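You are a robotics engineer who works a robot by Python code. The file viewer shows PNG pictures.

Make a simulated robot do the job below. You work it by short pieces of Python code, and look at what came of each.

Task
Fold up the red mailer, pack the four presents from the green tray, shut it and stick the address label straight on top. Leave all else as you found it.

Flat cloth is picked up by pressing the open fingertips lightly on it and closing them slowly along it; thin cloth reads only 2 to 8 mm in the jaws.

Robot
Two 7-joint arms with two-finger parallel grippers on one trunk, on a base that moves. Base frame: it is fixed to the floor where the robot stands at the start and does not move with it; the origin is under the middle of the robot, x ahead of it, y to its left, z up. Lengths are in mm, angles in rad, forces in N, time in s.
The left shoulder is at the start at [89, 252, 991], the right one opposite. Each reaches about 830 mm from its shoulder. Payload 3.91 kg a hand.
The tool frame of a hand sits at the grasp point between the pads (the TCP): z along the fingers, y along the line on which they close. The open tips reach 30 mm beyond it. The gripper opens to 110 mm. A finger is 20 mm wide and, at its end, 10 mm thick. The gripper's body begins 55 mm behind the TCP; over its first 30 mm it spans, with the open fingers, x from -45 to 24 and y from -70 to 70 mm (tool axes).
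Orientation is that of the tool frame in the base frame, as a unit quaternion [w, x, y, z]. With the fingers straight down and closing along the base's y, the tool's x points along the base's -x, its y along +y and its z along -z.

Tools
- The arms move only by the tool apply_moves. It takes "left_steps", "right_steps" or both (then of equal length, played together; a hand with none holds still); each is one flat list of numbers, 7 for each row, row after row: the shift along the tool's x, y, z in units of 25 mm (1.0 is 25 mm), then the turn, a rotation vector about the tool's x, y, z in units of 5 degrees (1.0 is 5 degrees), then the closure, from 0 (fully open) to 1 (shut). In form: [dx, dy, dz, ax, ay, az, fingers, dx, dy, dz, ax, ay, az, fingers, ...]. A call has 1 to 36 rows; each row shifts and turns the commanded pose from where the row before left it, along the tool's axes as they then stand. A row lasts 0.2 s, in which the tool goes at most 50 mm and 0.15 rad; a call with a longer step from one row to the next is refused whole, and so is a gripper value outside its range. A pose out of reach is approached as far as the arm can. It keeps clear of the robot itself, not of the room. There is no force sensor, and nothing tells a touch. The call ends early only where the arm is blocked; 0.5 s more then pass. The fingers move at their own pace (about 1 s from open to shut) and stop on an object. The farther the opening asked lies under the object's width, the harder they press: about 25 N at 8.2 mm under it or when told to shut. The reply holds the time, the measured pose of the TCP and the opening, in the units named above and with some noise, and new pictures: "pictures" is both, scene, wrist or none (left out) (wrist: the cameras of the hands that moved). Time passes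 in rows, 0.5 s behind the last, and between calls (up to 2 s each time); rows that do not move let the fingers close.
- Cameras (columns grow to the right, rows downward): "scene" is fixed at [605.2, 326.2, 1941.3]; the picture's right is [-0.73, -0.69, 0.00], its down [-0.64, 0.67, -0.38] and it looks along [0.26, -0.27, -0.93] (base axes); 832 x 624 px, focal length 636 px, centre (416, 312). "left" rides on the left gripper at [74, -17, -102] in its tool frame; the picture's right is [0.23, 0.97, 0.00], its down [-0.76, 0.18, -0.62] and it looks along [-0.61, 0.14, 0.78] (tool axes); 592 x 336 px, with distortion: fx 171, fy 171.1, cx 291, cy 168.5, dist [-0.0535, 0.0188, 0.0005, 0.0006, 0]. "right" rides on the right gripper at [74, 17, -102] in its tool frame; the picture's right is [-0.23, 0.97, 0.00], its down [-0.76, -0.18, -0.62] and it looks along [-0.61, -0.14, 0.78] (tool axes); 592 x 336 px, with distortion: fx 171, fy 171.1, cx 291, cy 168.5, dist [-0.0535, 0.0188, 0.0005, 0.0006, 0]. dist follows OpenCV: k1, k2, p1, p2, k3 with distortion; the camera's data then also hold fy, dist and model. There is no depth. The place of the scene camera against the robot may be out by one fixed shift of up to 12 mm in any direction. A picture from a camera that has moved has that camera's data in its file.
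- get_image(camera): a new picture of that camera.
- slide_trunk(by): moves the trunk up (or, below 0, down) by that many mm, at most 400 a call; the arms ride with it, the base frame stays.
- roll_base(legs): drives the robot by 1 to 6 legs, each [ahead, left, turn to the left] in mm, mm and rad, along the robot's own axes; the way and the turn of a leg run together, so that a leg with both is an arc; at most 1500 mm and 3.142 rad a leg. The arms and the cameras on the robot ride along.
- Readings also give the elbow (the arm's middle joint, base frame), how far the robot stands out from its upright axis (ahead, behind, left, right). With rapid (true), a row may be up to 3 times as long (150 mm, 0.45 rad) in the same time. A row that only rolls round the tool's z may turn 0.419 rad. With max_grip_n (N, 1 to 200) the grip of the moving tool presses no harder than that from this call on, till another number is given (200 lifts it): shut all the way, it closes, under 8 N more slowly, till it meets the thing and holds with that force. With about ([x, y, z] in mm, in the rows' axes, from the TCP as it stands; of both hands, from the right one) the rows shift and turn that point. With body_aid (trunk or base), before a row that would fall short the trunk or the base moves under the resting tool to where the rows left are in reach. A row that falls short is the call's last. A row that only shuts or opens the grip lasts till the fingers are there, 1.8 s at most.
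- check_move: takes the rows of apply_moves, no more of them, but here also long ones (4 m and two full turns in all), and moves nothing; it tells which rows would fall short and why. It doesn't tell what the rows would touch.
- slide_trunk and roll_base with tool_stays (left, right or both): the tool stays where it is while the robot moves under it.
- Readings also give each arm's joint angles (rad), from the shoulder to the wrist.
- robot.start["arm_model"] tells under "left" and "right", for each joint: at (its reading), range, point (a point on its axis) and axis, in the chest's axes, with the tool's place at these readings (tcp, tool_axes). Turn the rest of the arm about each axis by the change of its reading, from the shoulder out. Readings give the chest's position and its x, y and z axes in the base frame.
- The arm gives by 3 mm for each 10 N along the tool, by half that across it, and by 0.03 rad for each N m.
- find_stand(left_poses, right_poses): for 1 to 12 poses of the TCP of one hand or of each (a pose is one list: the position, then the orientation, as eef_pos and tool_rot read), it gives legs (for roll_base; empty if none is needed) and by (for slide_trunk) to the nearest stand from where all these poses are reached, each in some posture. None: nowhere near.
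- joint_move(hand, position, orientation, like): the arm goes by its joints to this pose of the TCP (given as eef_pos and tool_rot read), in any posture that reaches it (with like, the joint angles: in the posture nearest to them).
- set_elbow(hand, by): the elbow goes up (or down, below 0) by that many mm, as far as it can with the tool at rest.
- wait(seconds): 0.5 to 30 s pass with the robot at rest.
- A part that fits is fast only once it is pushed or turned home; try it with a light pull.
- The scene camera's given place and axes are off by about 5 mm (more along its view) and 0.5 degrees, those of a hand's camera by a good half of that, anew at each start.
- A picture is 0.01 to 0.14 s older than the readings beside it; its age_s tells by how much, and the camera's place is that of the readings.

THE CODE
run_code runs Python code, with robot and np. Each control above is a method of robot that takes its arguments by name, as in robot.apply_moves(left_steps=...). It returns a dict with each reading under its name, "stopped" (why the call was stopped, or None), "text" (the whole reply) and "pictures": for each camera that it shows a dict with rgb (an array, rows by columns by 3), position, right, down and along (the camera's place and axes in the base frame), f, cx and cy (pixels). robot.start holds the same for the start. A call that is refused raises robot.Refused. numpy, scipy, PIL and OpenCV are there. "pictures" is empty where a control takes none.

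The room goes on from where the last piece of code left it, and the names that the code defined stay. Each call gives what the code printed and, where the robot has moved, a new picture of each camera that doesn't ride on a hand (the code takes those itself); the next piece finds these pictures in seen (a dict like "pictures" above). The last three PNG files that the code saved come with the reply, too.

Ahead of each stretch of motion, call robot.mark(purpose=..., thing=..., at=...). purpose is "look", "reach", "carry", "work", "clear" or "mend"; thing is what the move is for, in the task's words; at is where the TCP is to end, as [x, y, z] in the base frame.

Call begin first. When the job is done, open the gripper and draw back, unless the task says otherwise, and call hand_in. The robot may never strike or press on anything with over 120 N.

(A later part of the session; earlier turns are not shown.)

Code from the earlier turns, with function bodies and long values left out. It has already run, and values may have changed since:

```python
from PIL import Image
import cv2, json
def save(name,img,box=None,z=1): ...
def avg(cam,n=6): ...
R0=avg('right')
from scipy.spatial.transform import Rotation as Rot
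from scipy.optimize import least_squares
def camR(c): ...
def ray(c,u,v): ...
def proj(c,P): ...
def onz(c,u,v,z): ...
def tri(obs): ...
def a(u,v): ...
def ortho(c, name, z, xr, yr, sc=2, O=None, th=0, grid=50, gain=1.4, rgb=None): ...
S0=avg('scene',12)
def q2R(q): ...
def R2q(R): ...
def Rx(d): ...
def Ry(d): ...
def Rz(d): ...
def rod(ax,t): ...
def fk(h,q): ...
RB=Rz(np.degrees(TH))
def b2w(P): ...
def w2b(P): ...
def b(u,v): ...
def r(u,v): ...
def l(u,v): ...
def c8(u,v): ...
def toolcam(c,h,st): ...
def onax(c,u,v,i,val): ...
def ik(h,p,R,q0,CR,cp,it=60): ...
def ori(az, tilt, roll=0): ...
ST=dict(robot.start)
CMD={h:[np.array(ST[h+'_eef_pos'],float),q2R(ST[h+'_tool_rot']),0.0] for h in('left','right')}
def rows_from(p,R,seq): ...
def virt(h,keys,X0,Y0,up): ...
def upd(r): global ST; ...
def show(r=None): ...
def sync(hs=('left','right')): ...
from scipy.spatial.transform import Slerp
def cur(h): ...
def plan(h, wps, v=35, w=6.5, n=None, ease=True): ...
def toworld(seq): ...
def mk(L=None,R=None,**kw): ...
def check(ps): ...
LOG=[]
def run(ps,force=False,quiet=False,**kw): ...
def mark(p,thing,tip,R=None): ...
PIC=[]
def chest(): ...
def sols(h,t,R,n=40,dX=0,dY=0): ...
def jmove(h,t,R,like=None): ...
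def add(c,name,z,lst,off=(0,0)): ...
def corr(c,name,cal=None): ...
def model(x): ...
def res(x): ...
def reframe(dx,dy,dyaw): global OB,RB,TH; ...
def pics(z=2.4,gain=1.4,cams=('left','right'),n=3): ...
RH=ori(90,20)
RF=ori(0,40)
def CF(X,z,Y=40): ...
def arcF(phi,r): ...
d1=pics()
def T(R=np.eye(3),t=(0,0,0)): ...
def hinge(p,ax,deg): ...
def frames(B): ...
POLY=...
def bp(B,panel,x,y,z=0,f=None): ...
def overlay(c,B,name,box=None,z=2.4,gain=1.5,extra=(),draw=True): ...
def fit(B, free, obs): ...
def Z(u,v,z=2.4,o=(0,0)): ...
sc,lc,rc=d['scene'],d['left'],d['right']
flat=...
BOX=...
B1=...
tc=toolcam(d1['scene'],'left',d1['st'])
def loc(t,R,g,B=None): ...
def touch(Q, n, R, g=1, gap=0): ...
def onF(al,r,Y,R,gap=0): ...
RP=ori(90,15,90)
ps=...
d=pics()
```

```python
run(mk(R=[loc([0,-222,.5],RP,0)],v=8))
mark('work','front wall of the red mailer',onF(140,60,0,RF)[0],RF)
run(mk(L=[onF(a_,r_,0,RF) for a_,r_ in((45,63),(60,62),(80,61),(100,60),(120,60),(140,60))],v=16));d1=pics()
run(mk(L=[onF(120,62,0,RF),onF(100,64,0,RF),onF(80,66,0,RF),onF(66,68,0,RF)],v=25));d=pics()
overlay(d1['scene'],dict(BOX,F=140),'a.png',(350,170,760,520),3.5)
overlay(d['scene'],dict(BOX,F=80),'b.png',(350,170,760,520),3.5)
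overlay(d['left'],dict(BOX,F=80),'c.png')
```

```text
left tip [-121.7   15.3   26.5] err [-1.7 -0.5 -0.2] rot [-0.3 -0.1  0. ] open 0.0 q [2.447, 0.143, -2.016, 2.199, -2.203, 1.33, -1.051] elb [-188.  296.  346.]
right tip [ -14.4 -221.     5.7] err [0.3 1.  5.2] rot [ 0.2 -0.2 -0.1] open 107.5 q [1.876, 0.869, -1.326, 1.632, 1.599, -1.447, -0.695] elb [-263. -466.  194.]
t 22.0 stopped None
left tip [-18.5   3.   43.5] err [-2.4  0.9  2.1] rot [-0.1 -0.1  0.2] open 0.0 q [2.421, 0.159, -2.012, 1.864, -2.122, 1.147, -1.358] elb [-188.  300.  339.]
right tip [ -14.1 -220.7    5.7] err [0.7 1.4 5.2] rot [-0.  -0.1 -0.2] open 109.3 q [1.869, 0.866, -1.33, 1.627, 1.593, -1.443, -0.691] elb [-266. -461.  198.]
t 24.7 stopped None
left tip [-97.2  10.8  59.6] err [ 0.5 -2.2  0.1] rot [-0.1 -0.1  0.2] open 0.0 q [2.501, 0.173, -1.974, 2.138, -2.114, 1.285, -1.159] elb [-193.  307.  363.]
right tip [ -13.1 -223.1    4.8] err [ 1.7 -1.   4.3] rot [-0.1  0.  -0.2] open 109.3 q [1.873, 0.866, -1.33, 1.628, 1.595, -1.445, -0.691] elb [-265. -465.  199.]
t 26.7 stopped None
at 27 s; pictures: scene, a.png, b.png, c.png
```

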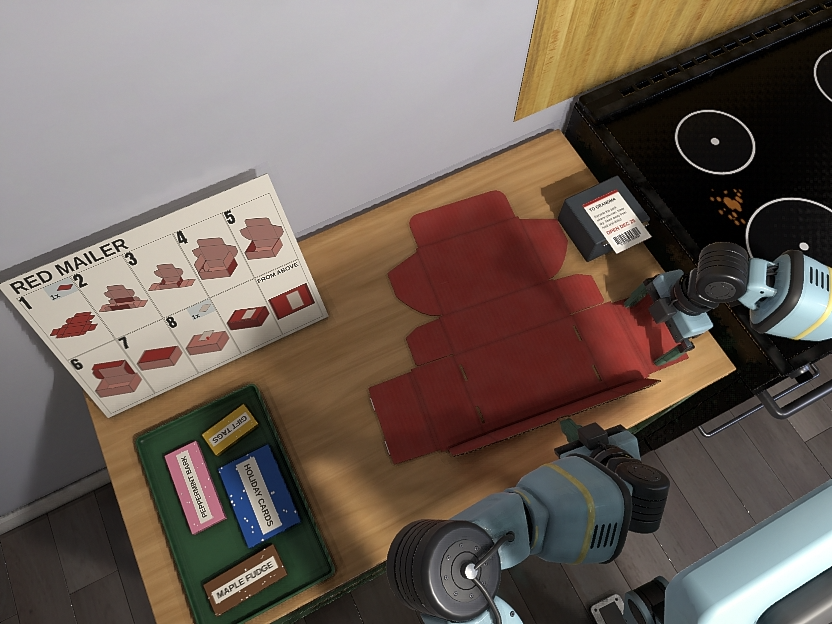

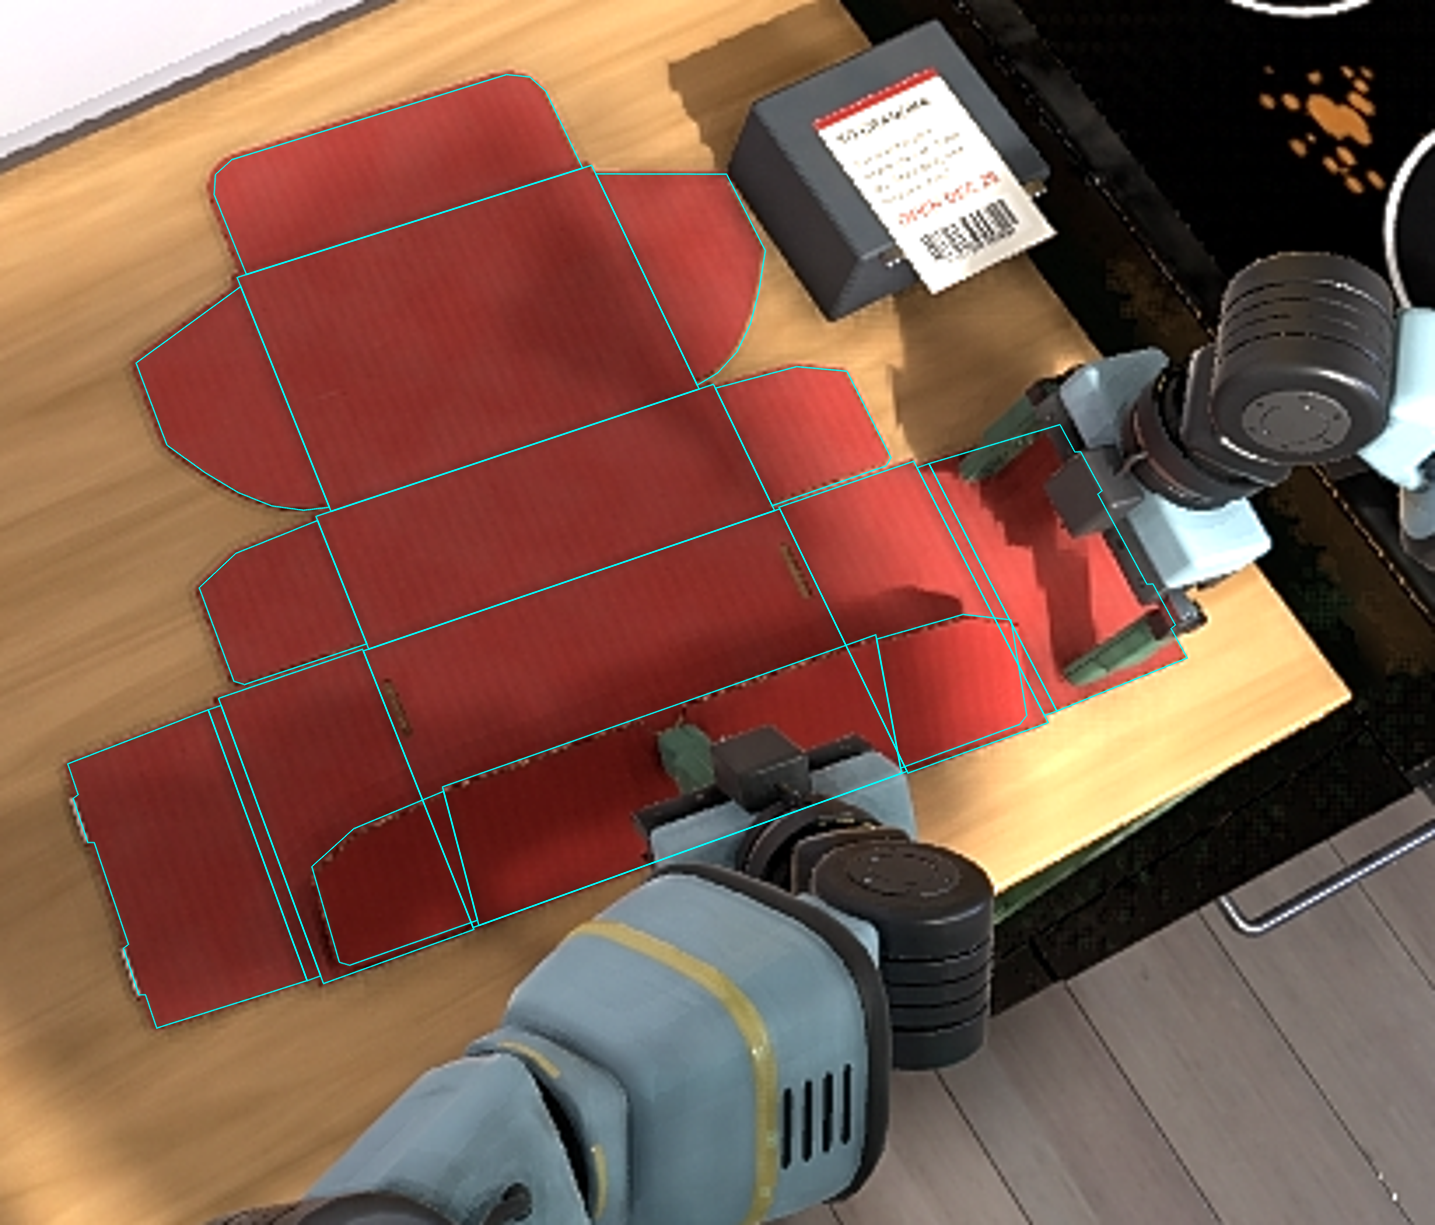

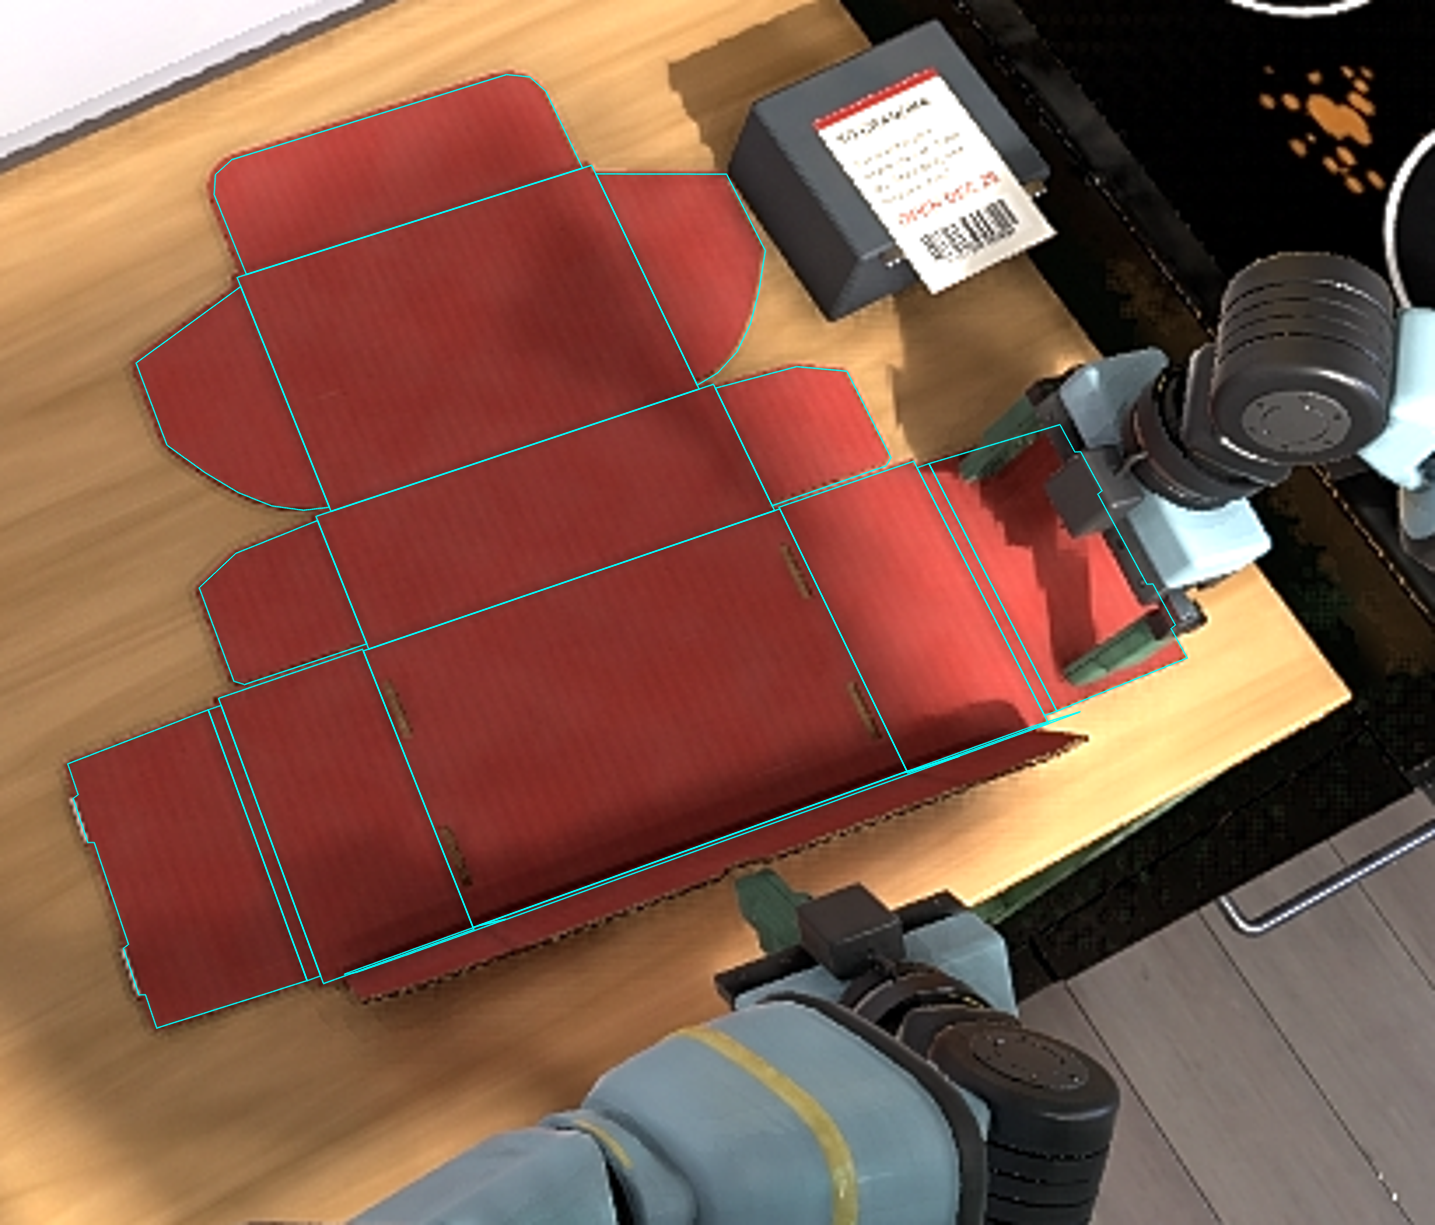

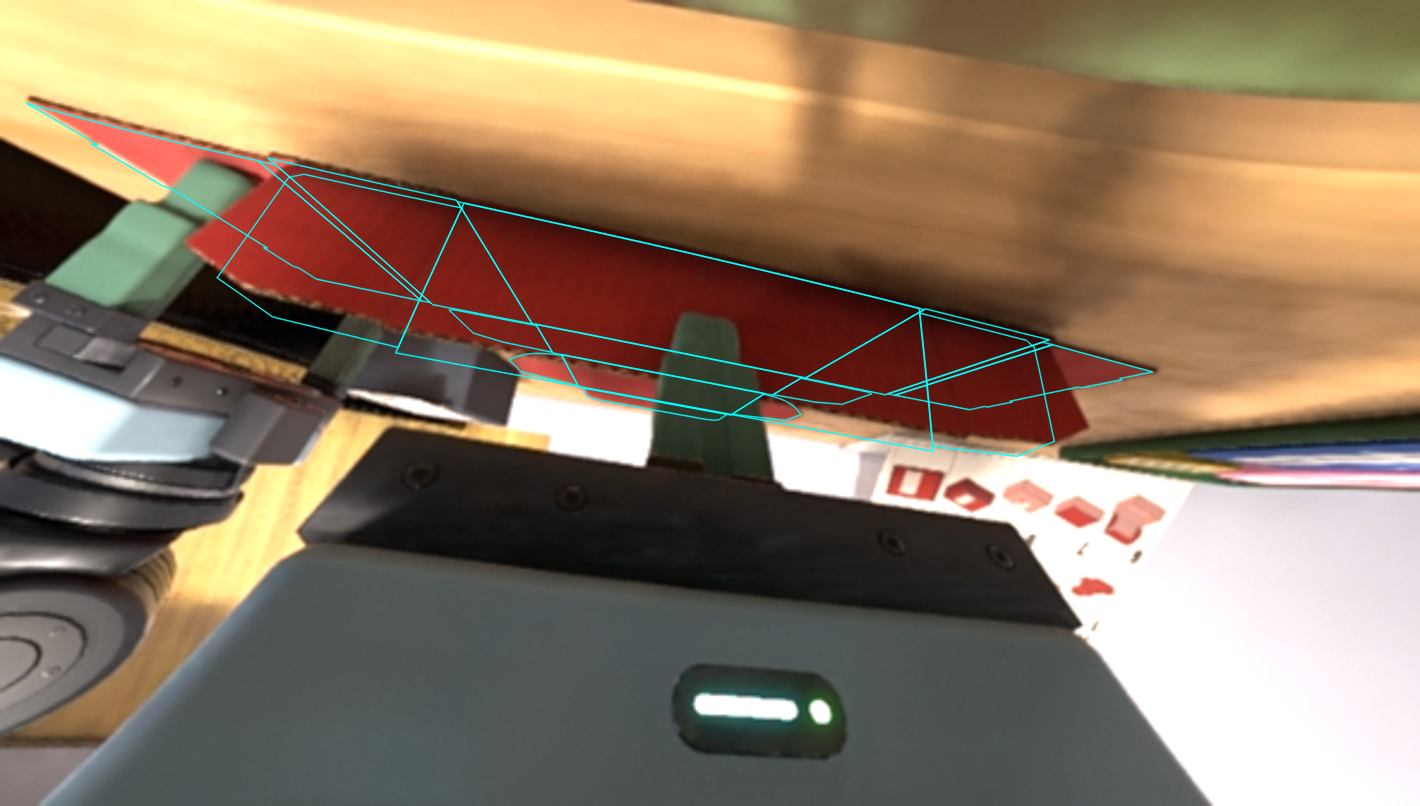

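```python
sc,lc=d['scene'],d['left']
BOX=fit(dict(BOX,F=65),['F'],[(lc,'eFL',(-137.3,186.5,-1.5),Z(1087,427)),(lc,'eFR',(-137.3,-186.5,-1.5),Z(187,243)),(sc,'eFL',(-137.3,186.5),Z(362,998,3.5,(350,170))),(sc,'eFR',(-137.3,-186.5),Z(1089,738,3.5,(350,170)))])
def meas(h,st=None):
    st=st or ST;R=q2R(st[h+'_tool_rot']);return w2b(np.array(st[h+'_eef_pos'])+30*R[:,2]),RB.T@R
t,R=meas('left');Fi=np.linalg.inv(frames(BOX)['F']);print('corner in wall frame',Fi@np.r_[t-9.5*R[:,0],1],Fi@np.r_[cur('left')[0]-9.5*R[:,0],1])
d=pics();overlay(d['left'],BOX,'a.png',(200,80,400,220),7,gain=3,draw=False);overlay(d['scene'],BOX,'b.png',(520,380,640,470),10,gain=2.5,draw=False)
tc=toolcam(d['left'],'right',ST);ts=toolcam(d['scene'],'right',ST)
for a_,b_ in[((335,400),(1046,487)),((300,462),(1078,447))]: print(tri([(tc,*Z(*a_)),(ts,*Z(*b_,3.5,(350,170)))]))
print(robot.get_image(camera='left')['text'])
```

```text
{'F': 67.2} res [1.4 3.8 1.5 0.4]
corner in wall frame [-146.42   -2.     -2.25    1.  ] [-146.59    0.04   -3.04    1.  ]
(array([-38.48, -15.18, -52.04]), array([2.93, 2.93]))
(array([-42.59, -17.14, -91.31]), array([0.52, 0.52]))
taken
at 27 s; pictures: a.png, b.png
```

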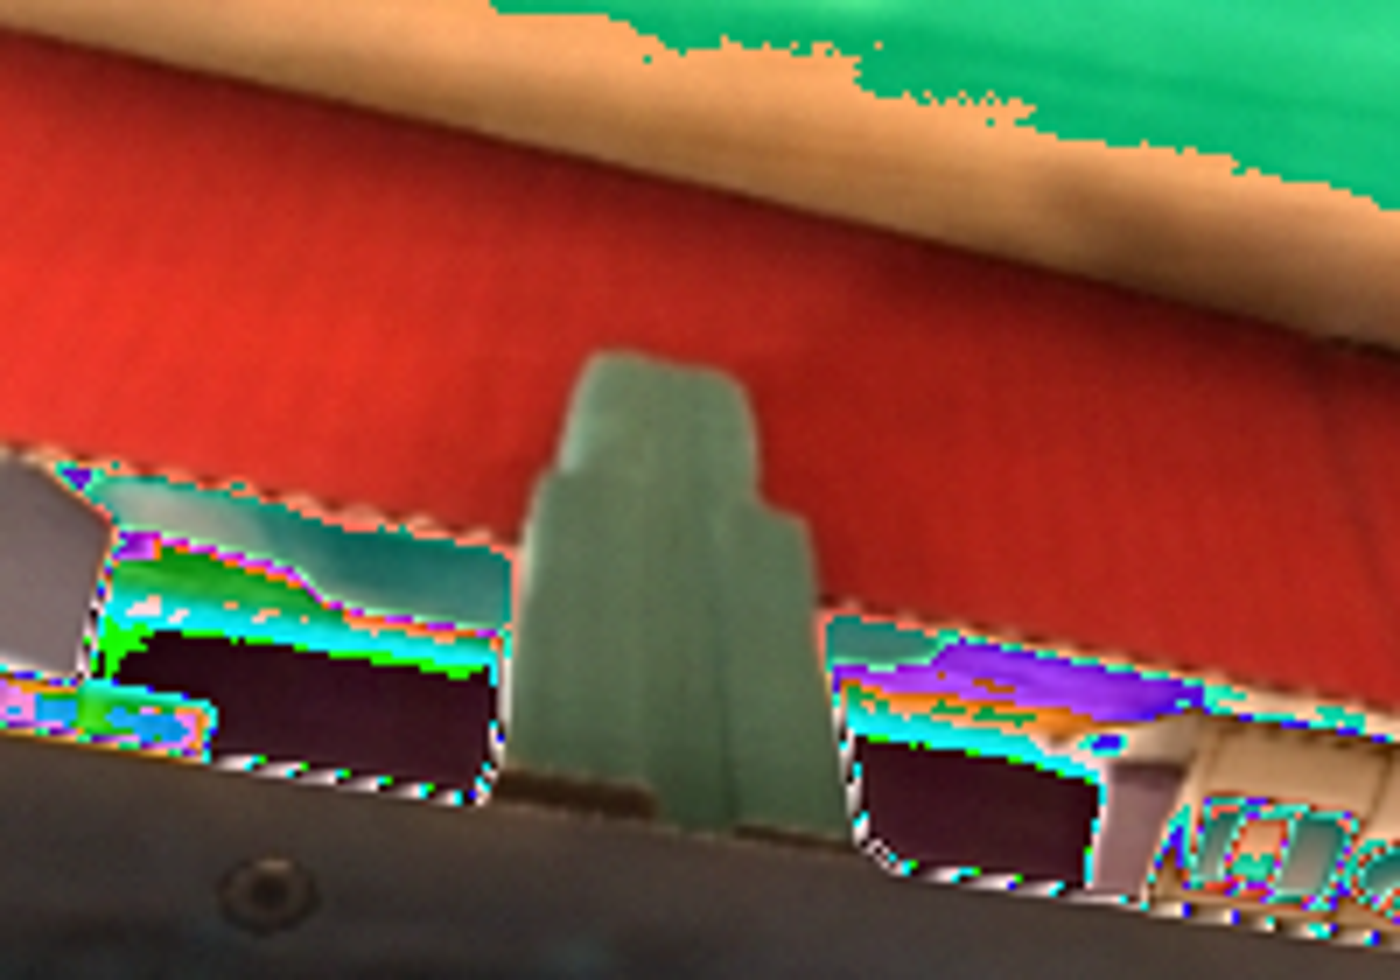

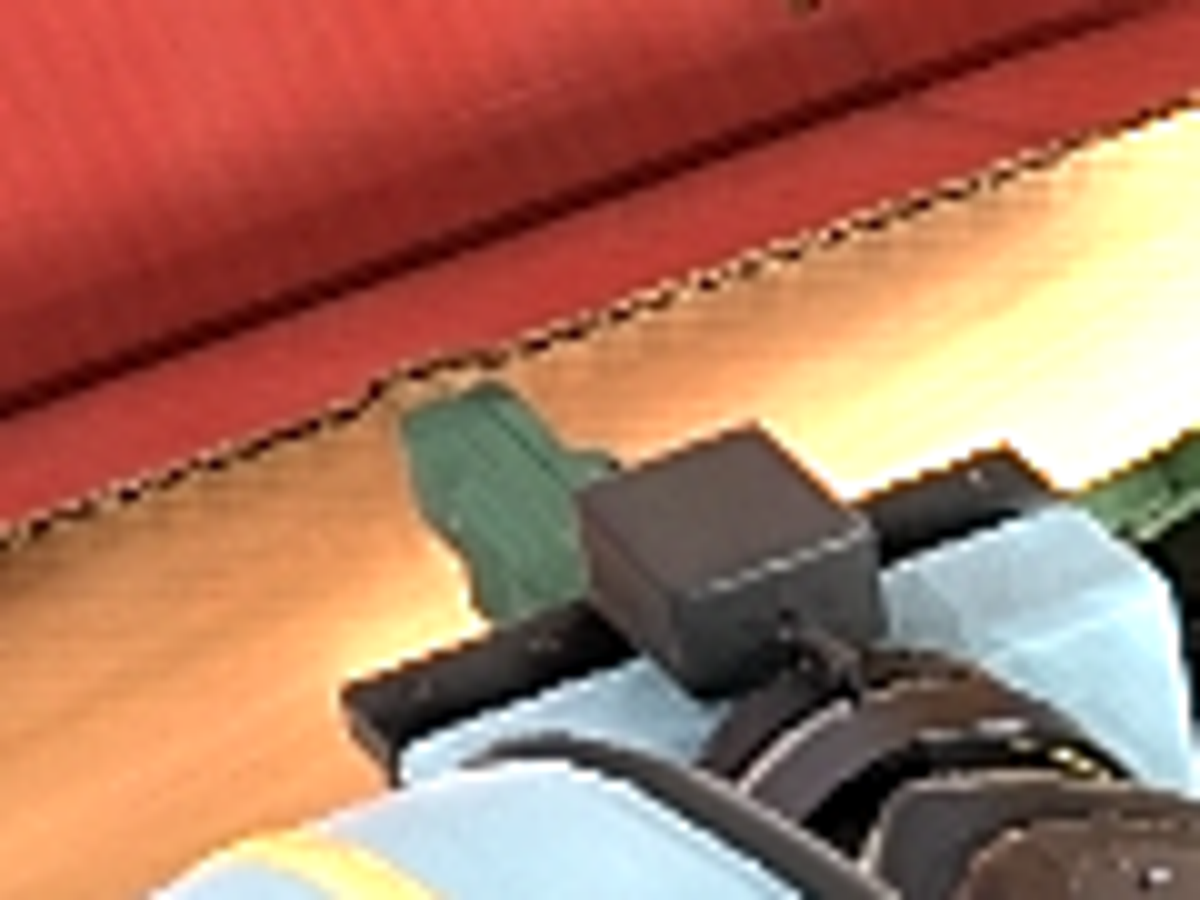

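```python
def overlay(c,B,name,box=None,z=2.4,gain=1.5,extra=(),draw=True,_o=overlay): return _o(c,B,name,box,z,float(gain),extra,draw)
RF2=ori(0,25)
def mixR(A,B_,u): return Slerp([0,1],Rot.from_matrix([A,B_]))(u).as_matrix()
mark('work','front wall of the red mailer',onF(175,60,0,RF2)[0],RF2)
run(mk(L=[onF(a_,r_,0,mixR(RF,RF2,u)) for a_,r_,u in((80,64,0),(100,61,.1),(120,60,.3),(140,60,.6),(160,60,.9),(175,60,1))],v=20));d1=pics()
mark('clear','front wall of the red mailer',loc([-110,40,110],RF2,1)[0],RF2)
run(mk(L=[onF(a_,r_,0,RF2) for a_,r_ in((160,62),(140,64),(120,66),(100,68),(82,72))]+[loc([-110,40,110],RF2,1)],v=28));d=pics()
overlay(d1['scene'],dict(BOX,F=175),'a.png',(350,170,760,520),3.5)
overlay(d['scene'],dict(BOX,F=84),'b.png',(350,170,760,520),3.5)
overlay(d['left'],dict(BOX,F=84),'c.png')
```

```text
left tip [-6.1 -0.4 34.3] err [-5.  -0.5 22.4] rot [-0.3 -1.5  0.4] open 0.0 q [2.396, 0.133, -1.969, 1.634, -1.772, 1.105, -1.689] elb [-183.  290.  330.]
right tip [ -18.5 -219.7    5. ] err [-3.8  2.5  4.5] rot [-0.2 -0.1 -0.2] open 109.1 q [1.874, 0.866, -1.33, 1.628, 1.595, -1.449, -0.691] elb [-265. -463.  194.]
t 28.7 stopped None
left tip [-90.1  51.7 110.3] err [-1.  -0.4  0.3] rot [-0.2  0.  -0.1] open 0.0 q [2.587, 0.346, -1.871, 2.025, -1.655, 1.236, -1.587] elb [-216.  360.  388.]
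right tip [ -15.3 -220.1    4.3] err [-0.6  2.1  3.8] rot [-0.3 -0.  -0.1] open 109.8 q [1.871, 0.869, -1.33, 1.635, 1.595, -1.445, -0.691] elb [-266. -466.  196.]
t 35.6 stopped None
at 36 s; pictures: scene, a.png, b.png, c.png
```

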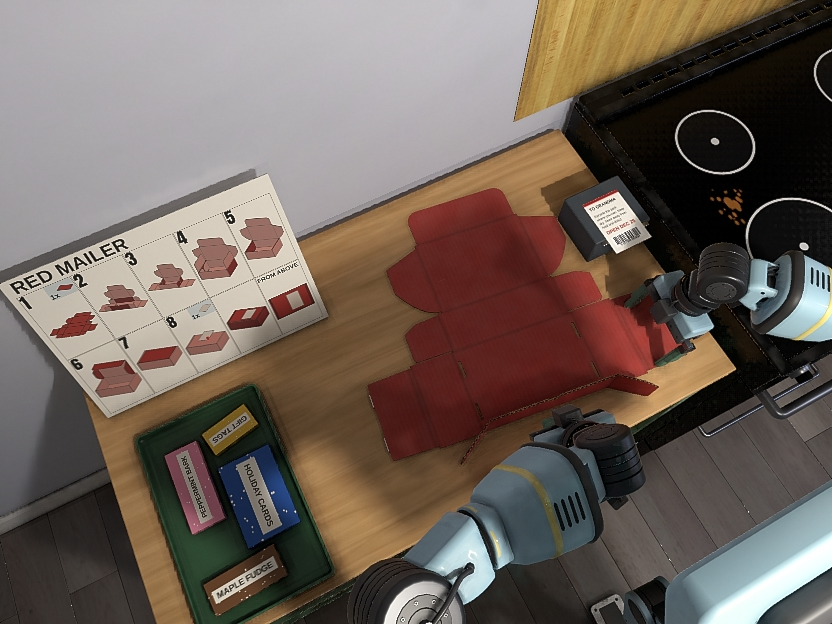

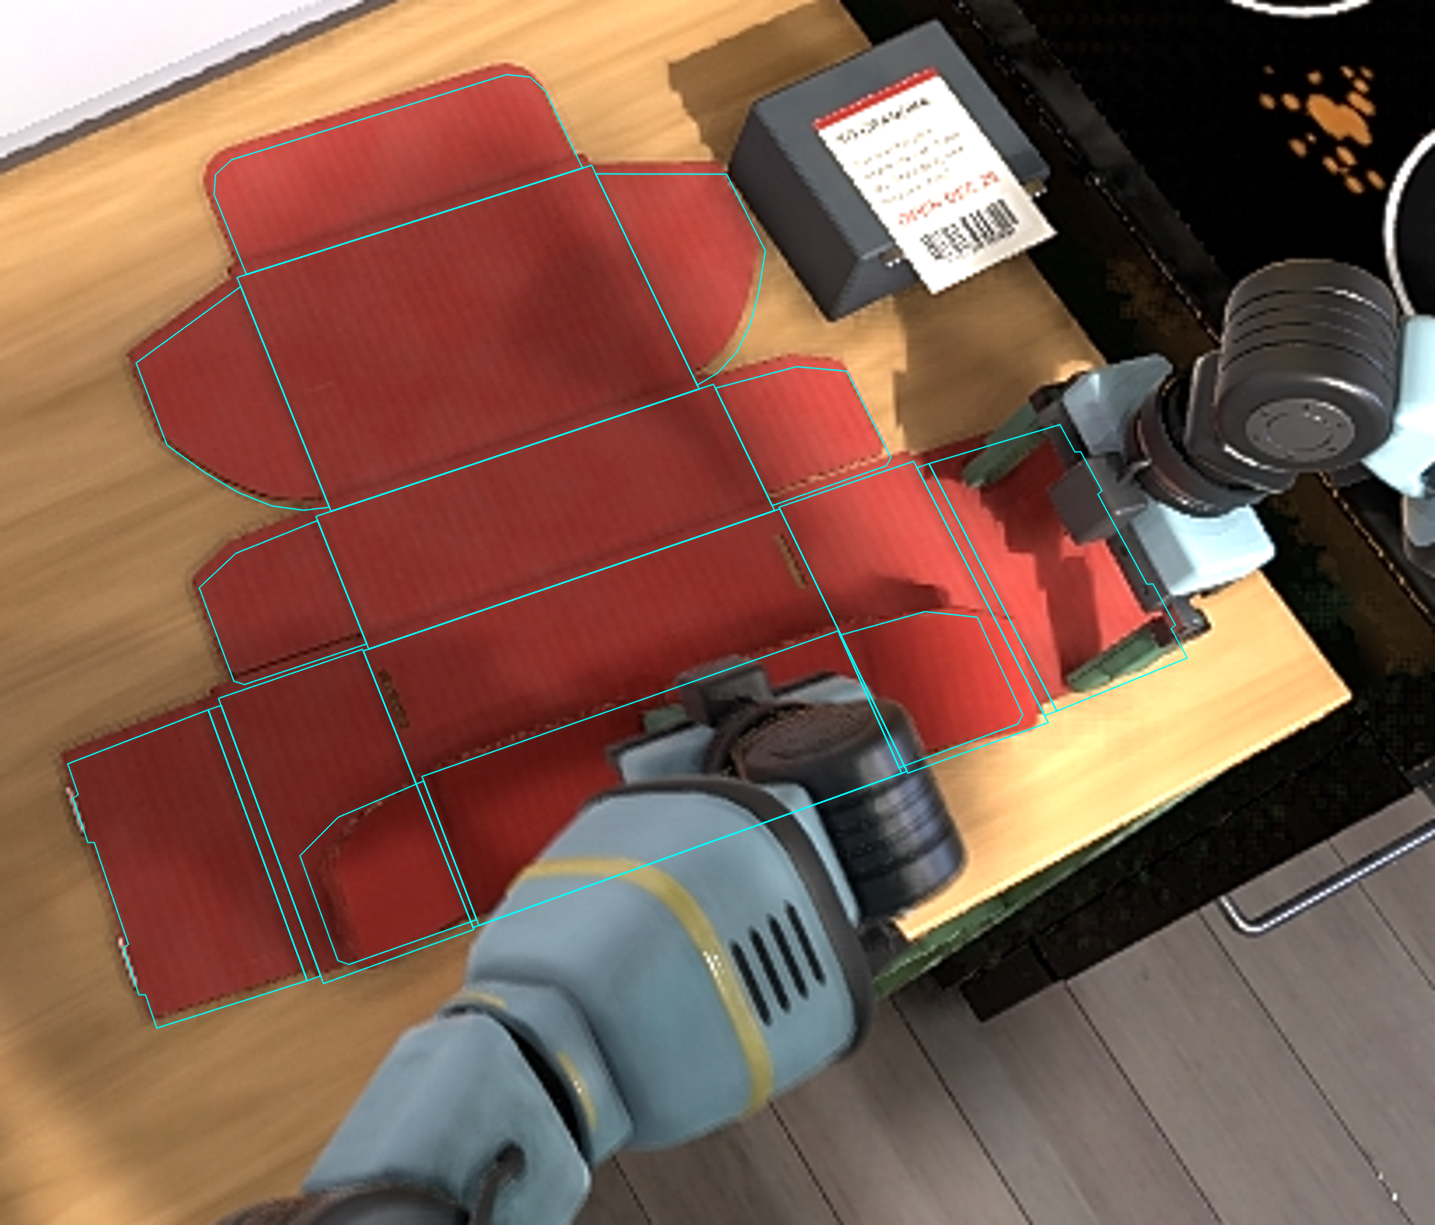

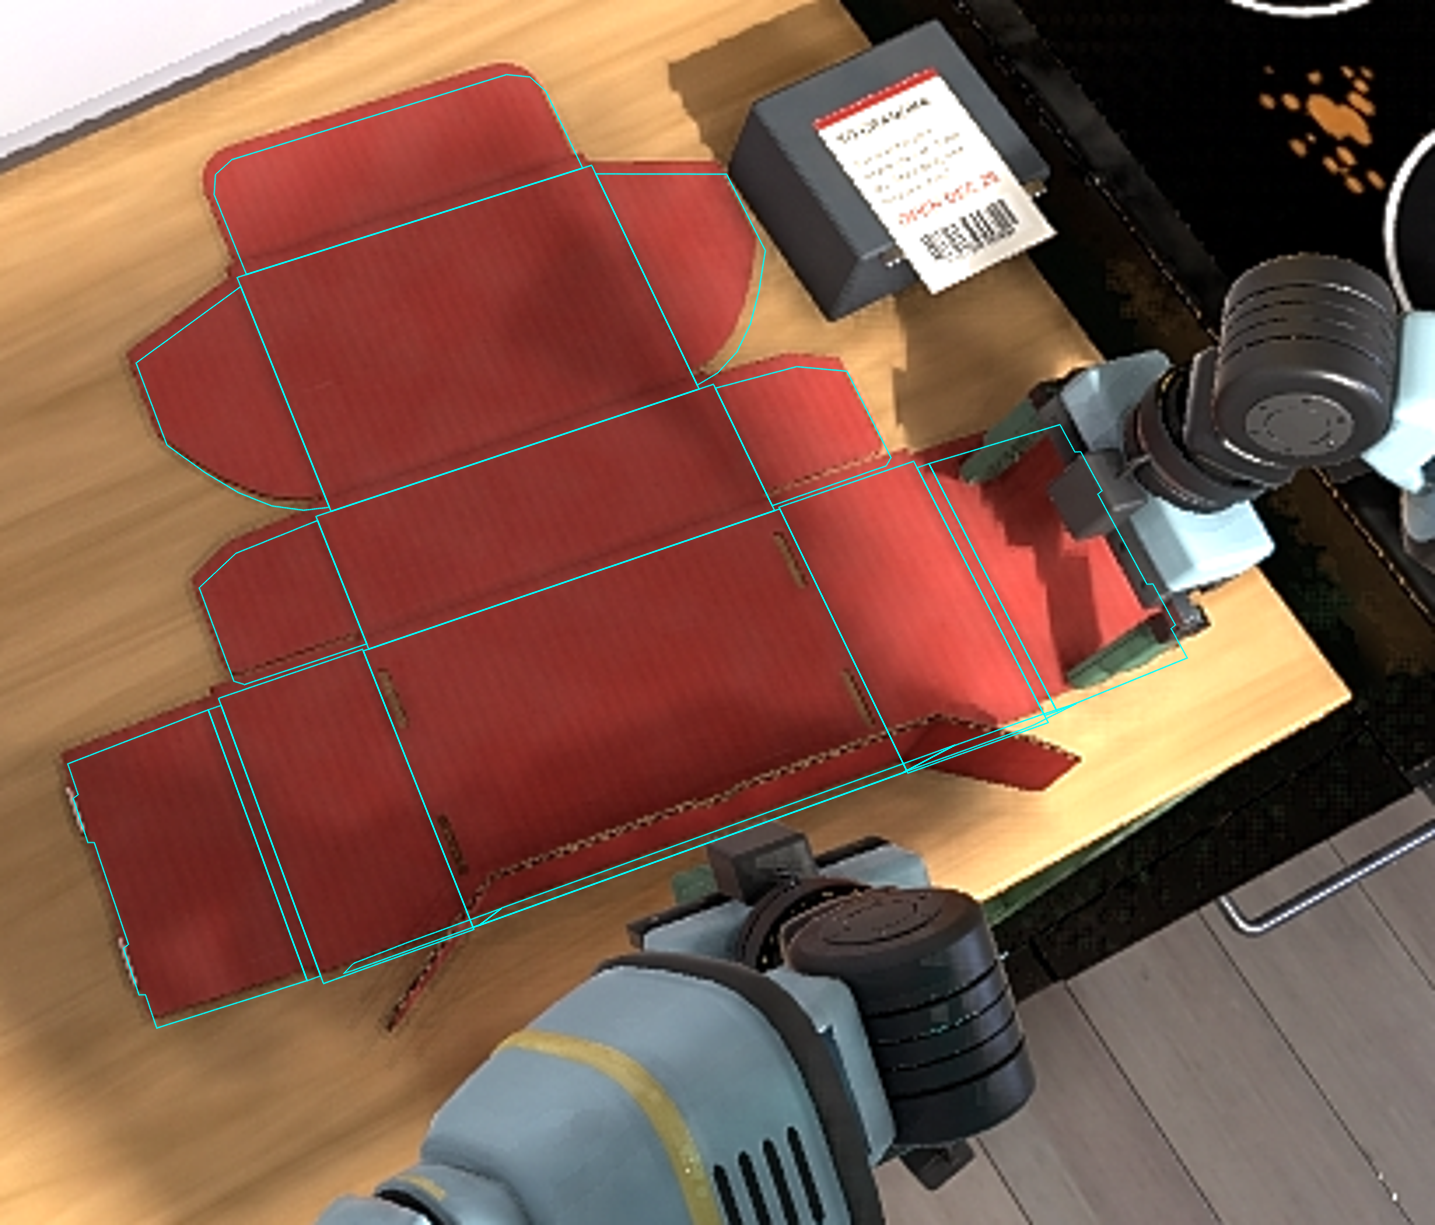

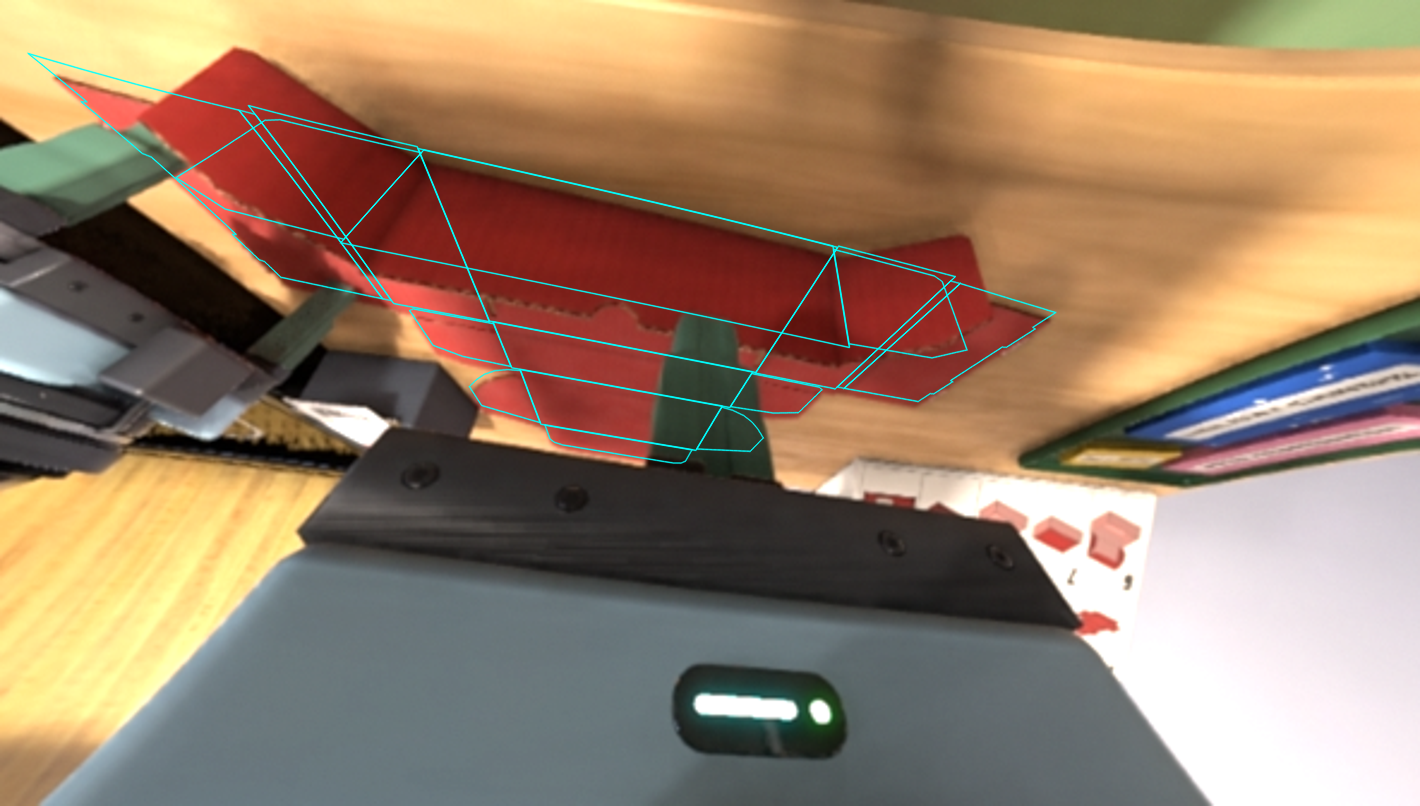

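```python
sc,lc=d['scene'],d['left'];o=(350,170)
BOX=fit(dict(BOX,F=90,eFL=-40,eFR=-40),['x','y','yaw','F','eFL','eFR'],[(sc,'iL',(-70,280.5,1.5),Z(153,1019,3.5,o)),(sc,'iL',(70,280.5,1.5),Z(62,753,3.5,o)),(sc,'wL',(272,176,1.5),Z(129,354,3.5,o)),(sc,'floor',(41,-111.3,1.5),Z(793,560,3.5,o)),(sc,'floor',(-41,-111.3,1.5),Z(861,698,3.5,o)),(lc,'iR',(-70,-280.5),Z(54,77)),
 (sc,'F',(-154.4,115),Z(490,879,3.5,o)),(sc,'F',(-154.4,-115),Z(938,716,3.5,o)),(sc,'eFL',(-137.3,186.5),Z(389,1027,3.5,o)),(sc,'eFR',(-137.3,-186.5),Z(1081,759,3.5,o)),(lc,'eFR',(-137.3,-186.5),Z(139,122)),(lc,'eFL',(-137.3,186.5),Z(992,316)),(lc,'F',(-154.4,115),Z(838,362))])
Bp=fit(dict(BOX,F=150,eFL=0,eFR=0),['F'],[(d1['scene'],'F',(-154.4,-115),Z(850,622,3.5,o)),(d1['scene'],'F',(-154.4,60),Z(530,738,3.5,o))])
overlay(d1['left'],Bp,'a.png');overlay(d1['scene'],Bp,'b.png',(400,320,700,480),5,2,draw=False);overlay(d['scene'],BOX,'c.png',(400,320,700,480),5,2)
print(LOG[-2]);print(LOG[-1])
```

```text
{'x': 20.5, 'y': -1.9, 'yaw': -7.4, 'F': 89.9, 'eFL': -32.4, 'eFR': -31.2} res [0.3 0.6 0.3 0.8 1.2 1.2 0.5 0.9 5.  0.7 0.4 0.5 0.4]
{'F': 153.5} res [1.7 2.3]
clock: 28.7
left_eef_pos: [659.1, -41.9, 911.1]
left_tool_rot: [0.223, 0.229, 0.946, -0.055]
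left_opening: 0.0
left_joint angles: [2.396, 0.133, -1.969, 1.634, -1.772, 1.105, -1.689]
left_elbow: [603.5, 285.2, 1180.3]
right_eef_pos: [580.8, -256.7, 884.0]
right_tool_rot: [0.111, -0.512, 0.849, 0.066]
right_opening: 109.1
right_joint angles: [1.874, 0.866, -1.33, 1.628, 1.595, -1.449, -0.691]
right_elbow: [269.1, -394.5, 1044.5]
left joints allow a turn about the tool's z of: [1.222, -5.411]
trunk travel left (down, up): [-359.0, 156.0]
robot x, y, heading: [140.8, 163.3, -0.342]
stands out: [625.0, 308.0, 335.0, 559.0]
chest position: [189.9, 150.1, 1102.6]
chest axes: [[0.8158, -0.2893, -0.5009], [0.3336, 0.9427, -0.0012], [0.4725, -0.1661, 0.8655]]
clock: 35.6
left_eef_pos: [598.7, 35.5, 987.5]
left_tool_rot: [0.21, 0.233, 0.948, -0.053]
left_opening: 0.0
left_joint angles: [2.587, 0.346, -1.871, 2.025, -1.655, 1.236, -1.587]
left_elbow: [596.7, 362.0, 1238.2]
right_eef_pos: [583.7, -258.2, 883.3]
right_tool_rot: [0.11, -0.513, 0.849, 0.066]
right_opening: 109.8
right_joint angles: [1.871, 0.869, -1.33, 1.635, 1.595, -1.445, -0.691]
right_elbow: [267.2, -397.0, 1046.4]
left joints allow a turn about the tool's z of: [1.396, -4.538]
trunk travel left (down, up): [-359.0, 156.0]
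robot x, y, heading: [140.9, 163.2, -0.342]
stands out: [627.0, 305.0, 403.0, 561.0]
chest position: [193.2, 147.8, 1104.8]
chest axes: [[0.8154, -0.2888, -0.5017], [0.3337, 0.9427, -0.0003], [0.473, -0.1672, 0.865]]
at 36 s; pictures: a.png, b.png, c.png
```

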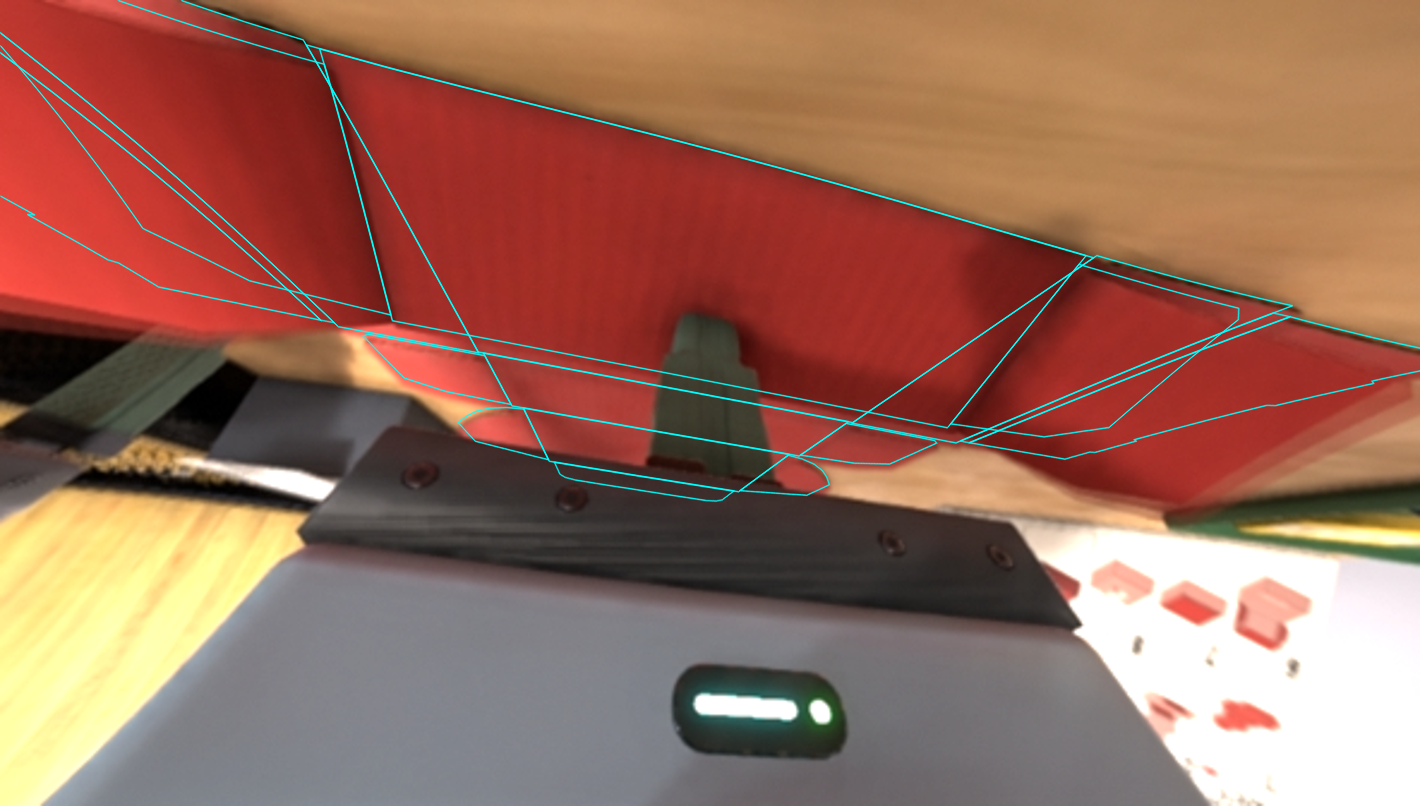

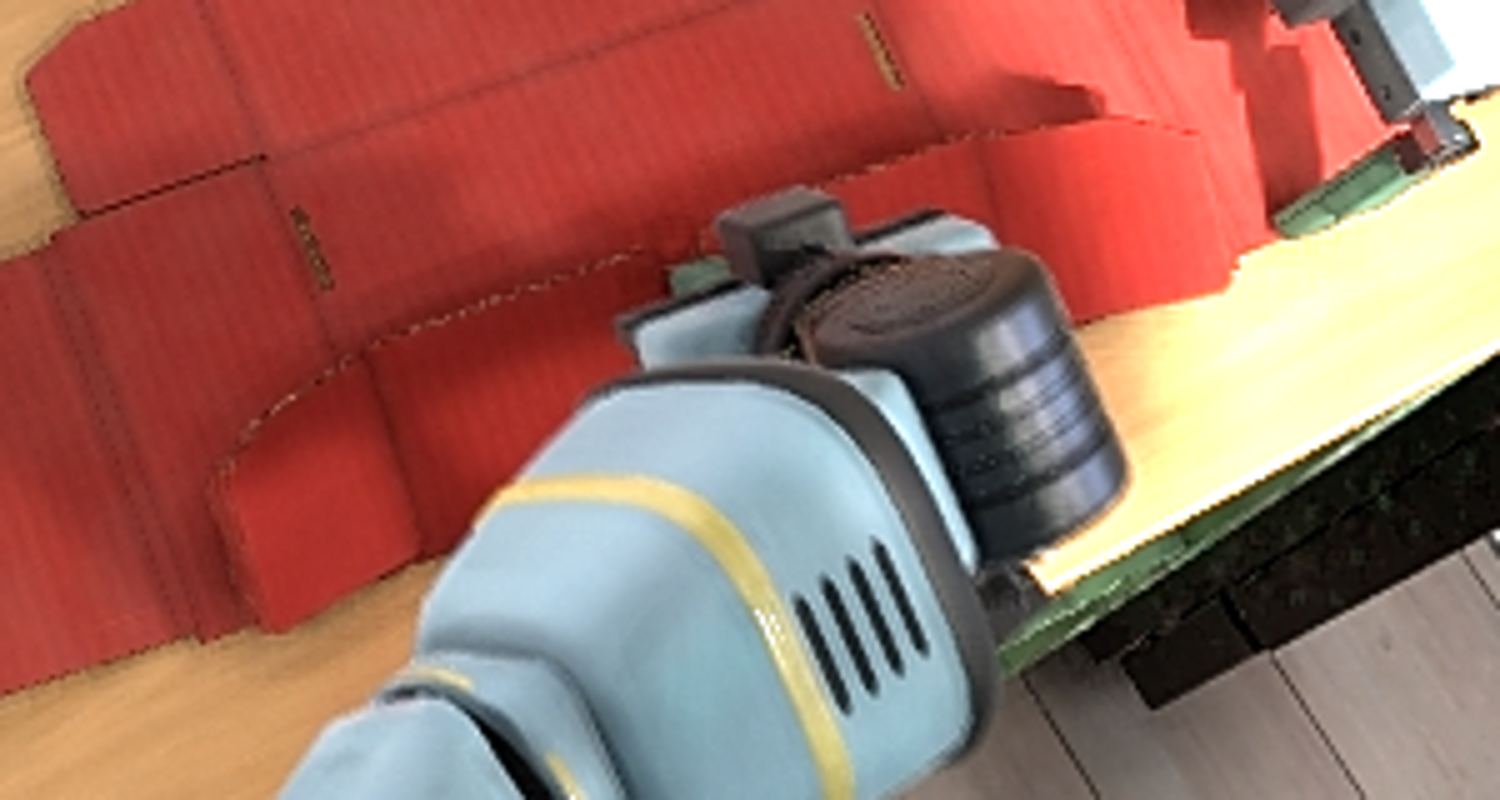

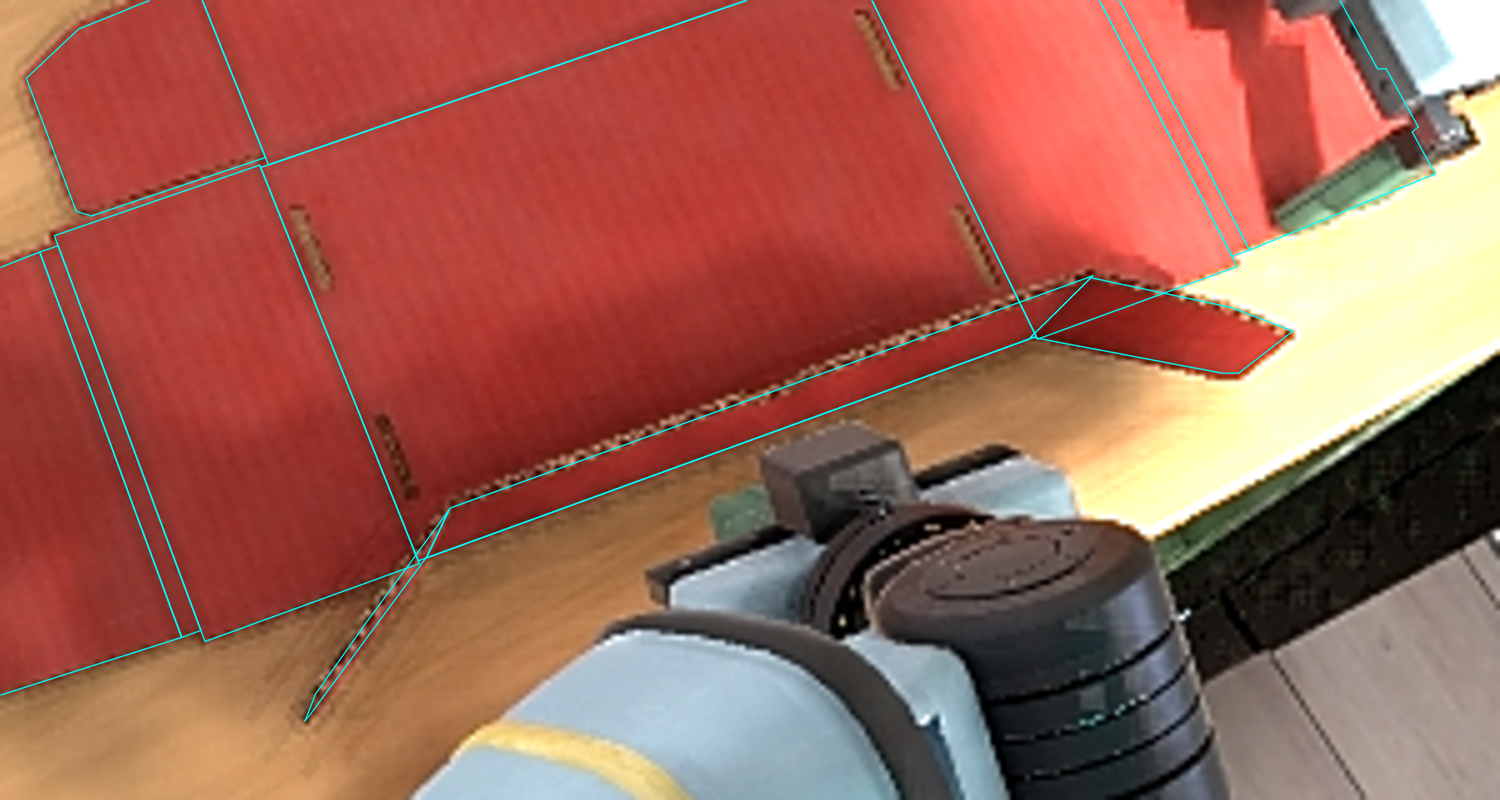

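```python
def avg(cam,n=6):
    ps=[robot.get_image(camera=cam)['pictures'][cam] for i in range(n)]
    p=dict(ps[0]); p['rgb']=np.mean([q['rgb'] for q in ps],0).astype(np.uint8)
    for k in('position','right','down','along'): p[k]=np.mean([q[k] for q in ps],0)
    return p
def unloc(w_,B=None):
    B=B or BOX;M=Rz(B['yaw']).T;return (M@(w_[0]-np.array([B['x'],B['y'],0])),M@w_[1],w_[2])
NB=dict(BOX,x=-25,y=45,yaw=0);wl=unloc(cur('right'));print(wl[0])
def onEF(be,r,z,R,s=1,B=None,gap=0):
    b_=np.radians(be);n=np.array([-np.cos(b_),s*np.sin(b_),0]);Q=np.array([-76+r*np.sin(b_),s*(115+r*np.cos(b_)),z])+1.5*n
    return loc(*touch(Q,n,R,1,gap),B)
RE=ori(0,0,20)
mark('mend','red mailer',loc(*wl,NB)[0],loc(*wl,NB)[1])
run(mk(L=[onEF(-48,55,105,RE,1,NB)],R=[loc(*wl,NB)],v=16));d=pics(n=5)
overlay(d['scene'],NB,'c.png',(330,190,760,540),3.5)
```

```text
[  -6.56 -222.91    0.5 ]
left tip [-152.1  185.4  103.4] err [-0.6 -0.6 -1.6] rot [-0.3  0.  -0. ] open 0.0 q [2.604, 0.71, -1.899, 2.091, -1.23, 1.396, -1.511] elb [-266.  469.  365.]
right tip [ -31.2 -179.4    5.3] err [ 0.3 -1.3  4.8] rot [-0.5 -0.  -0.3] open 109.8 q [1.892, 0.806, -1.356, 1.684, 1.599, -1.454, -0.7] elb [-252. -450.  196.]
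t 38.1 stopped None
at 38 s; pictures: scene, a.png, b.png, c.png
```

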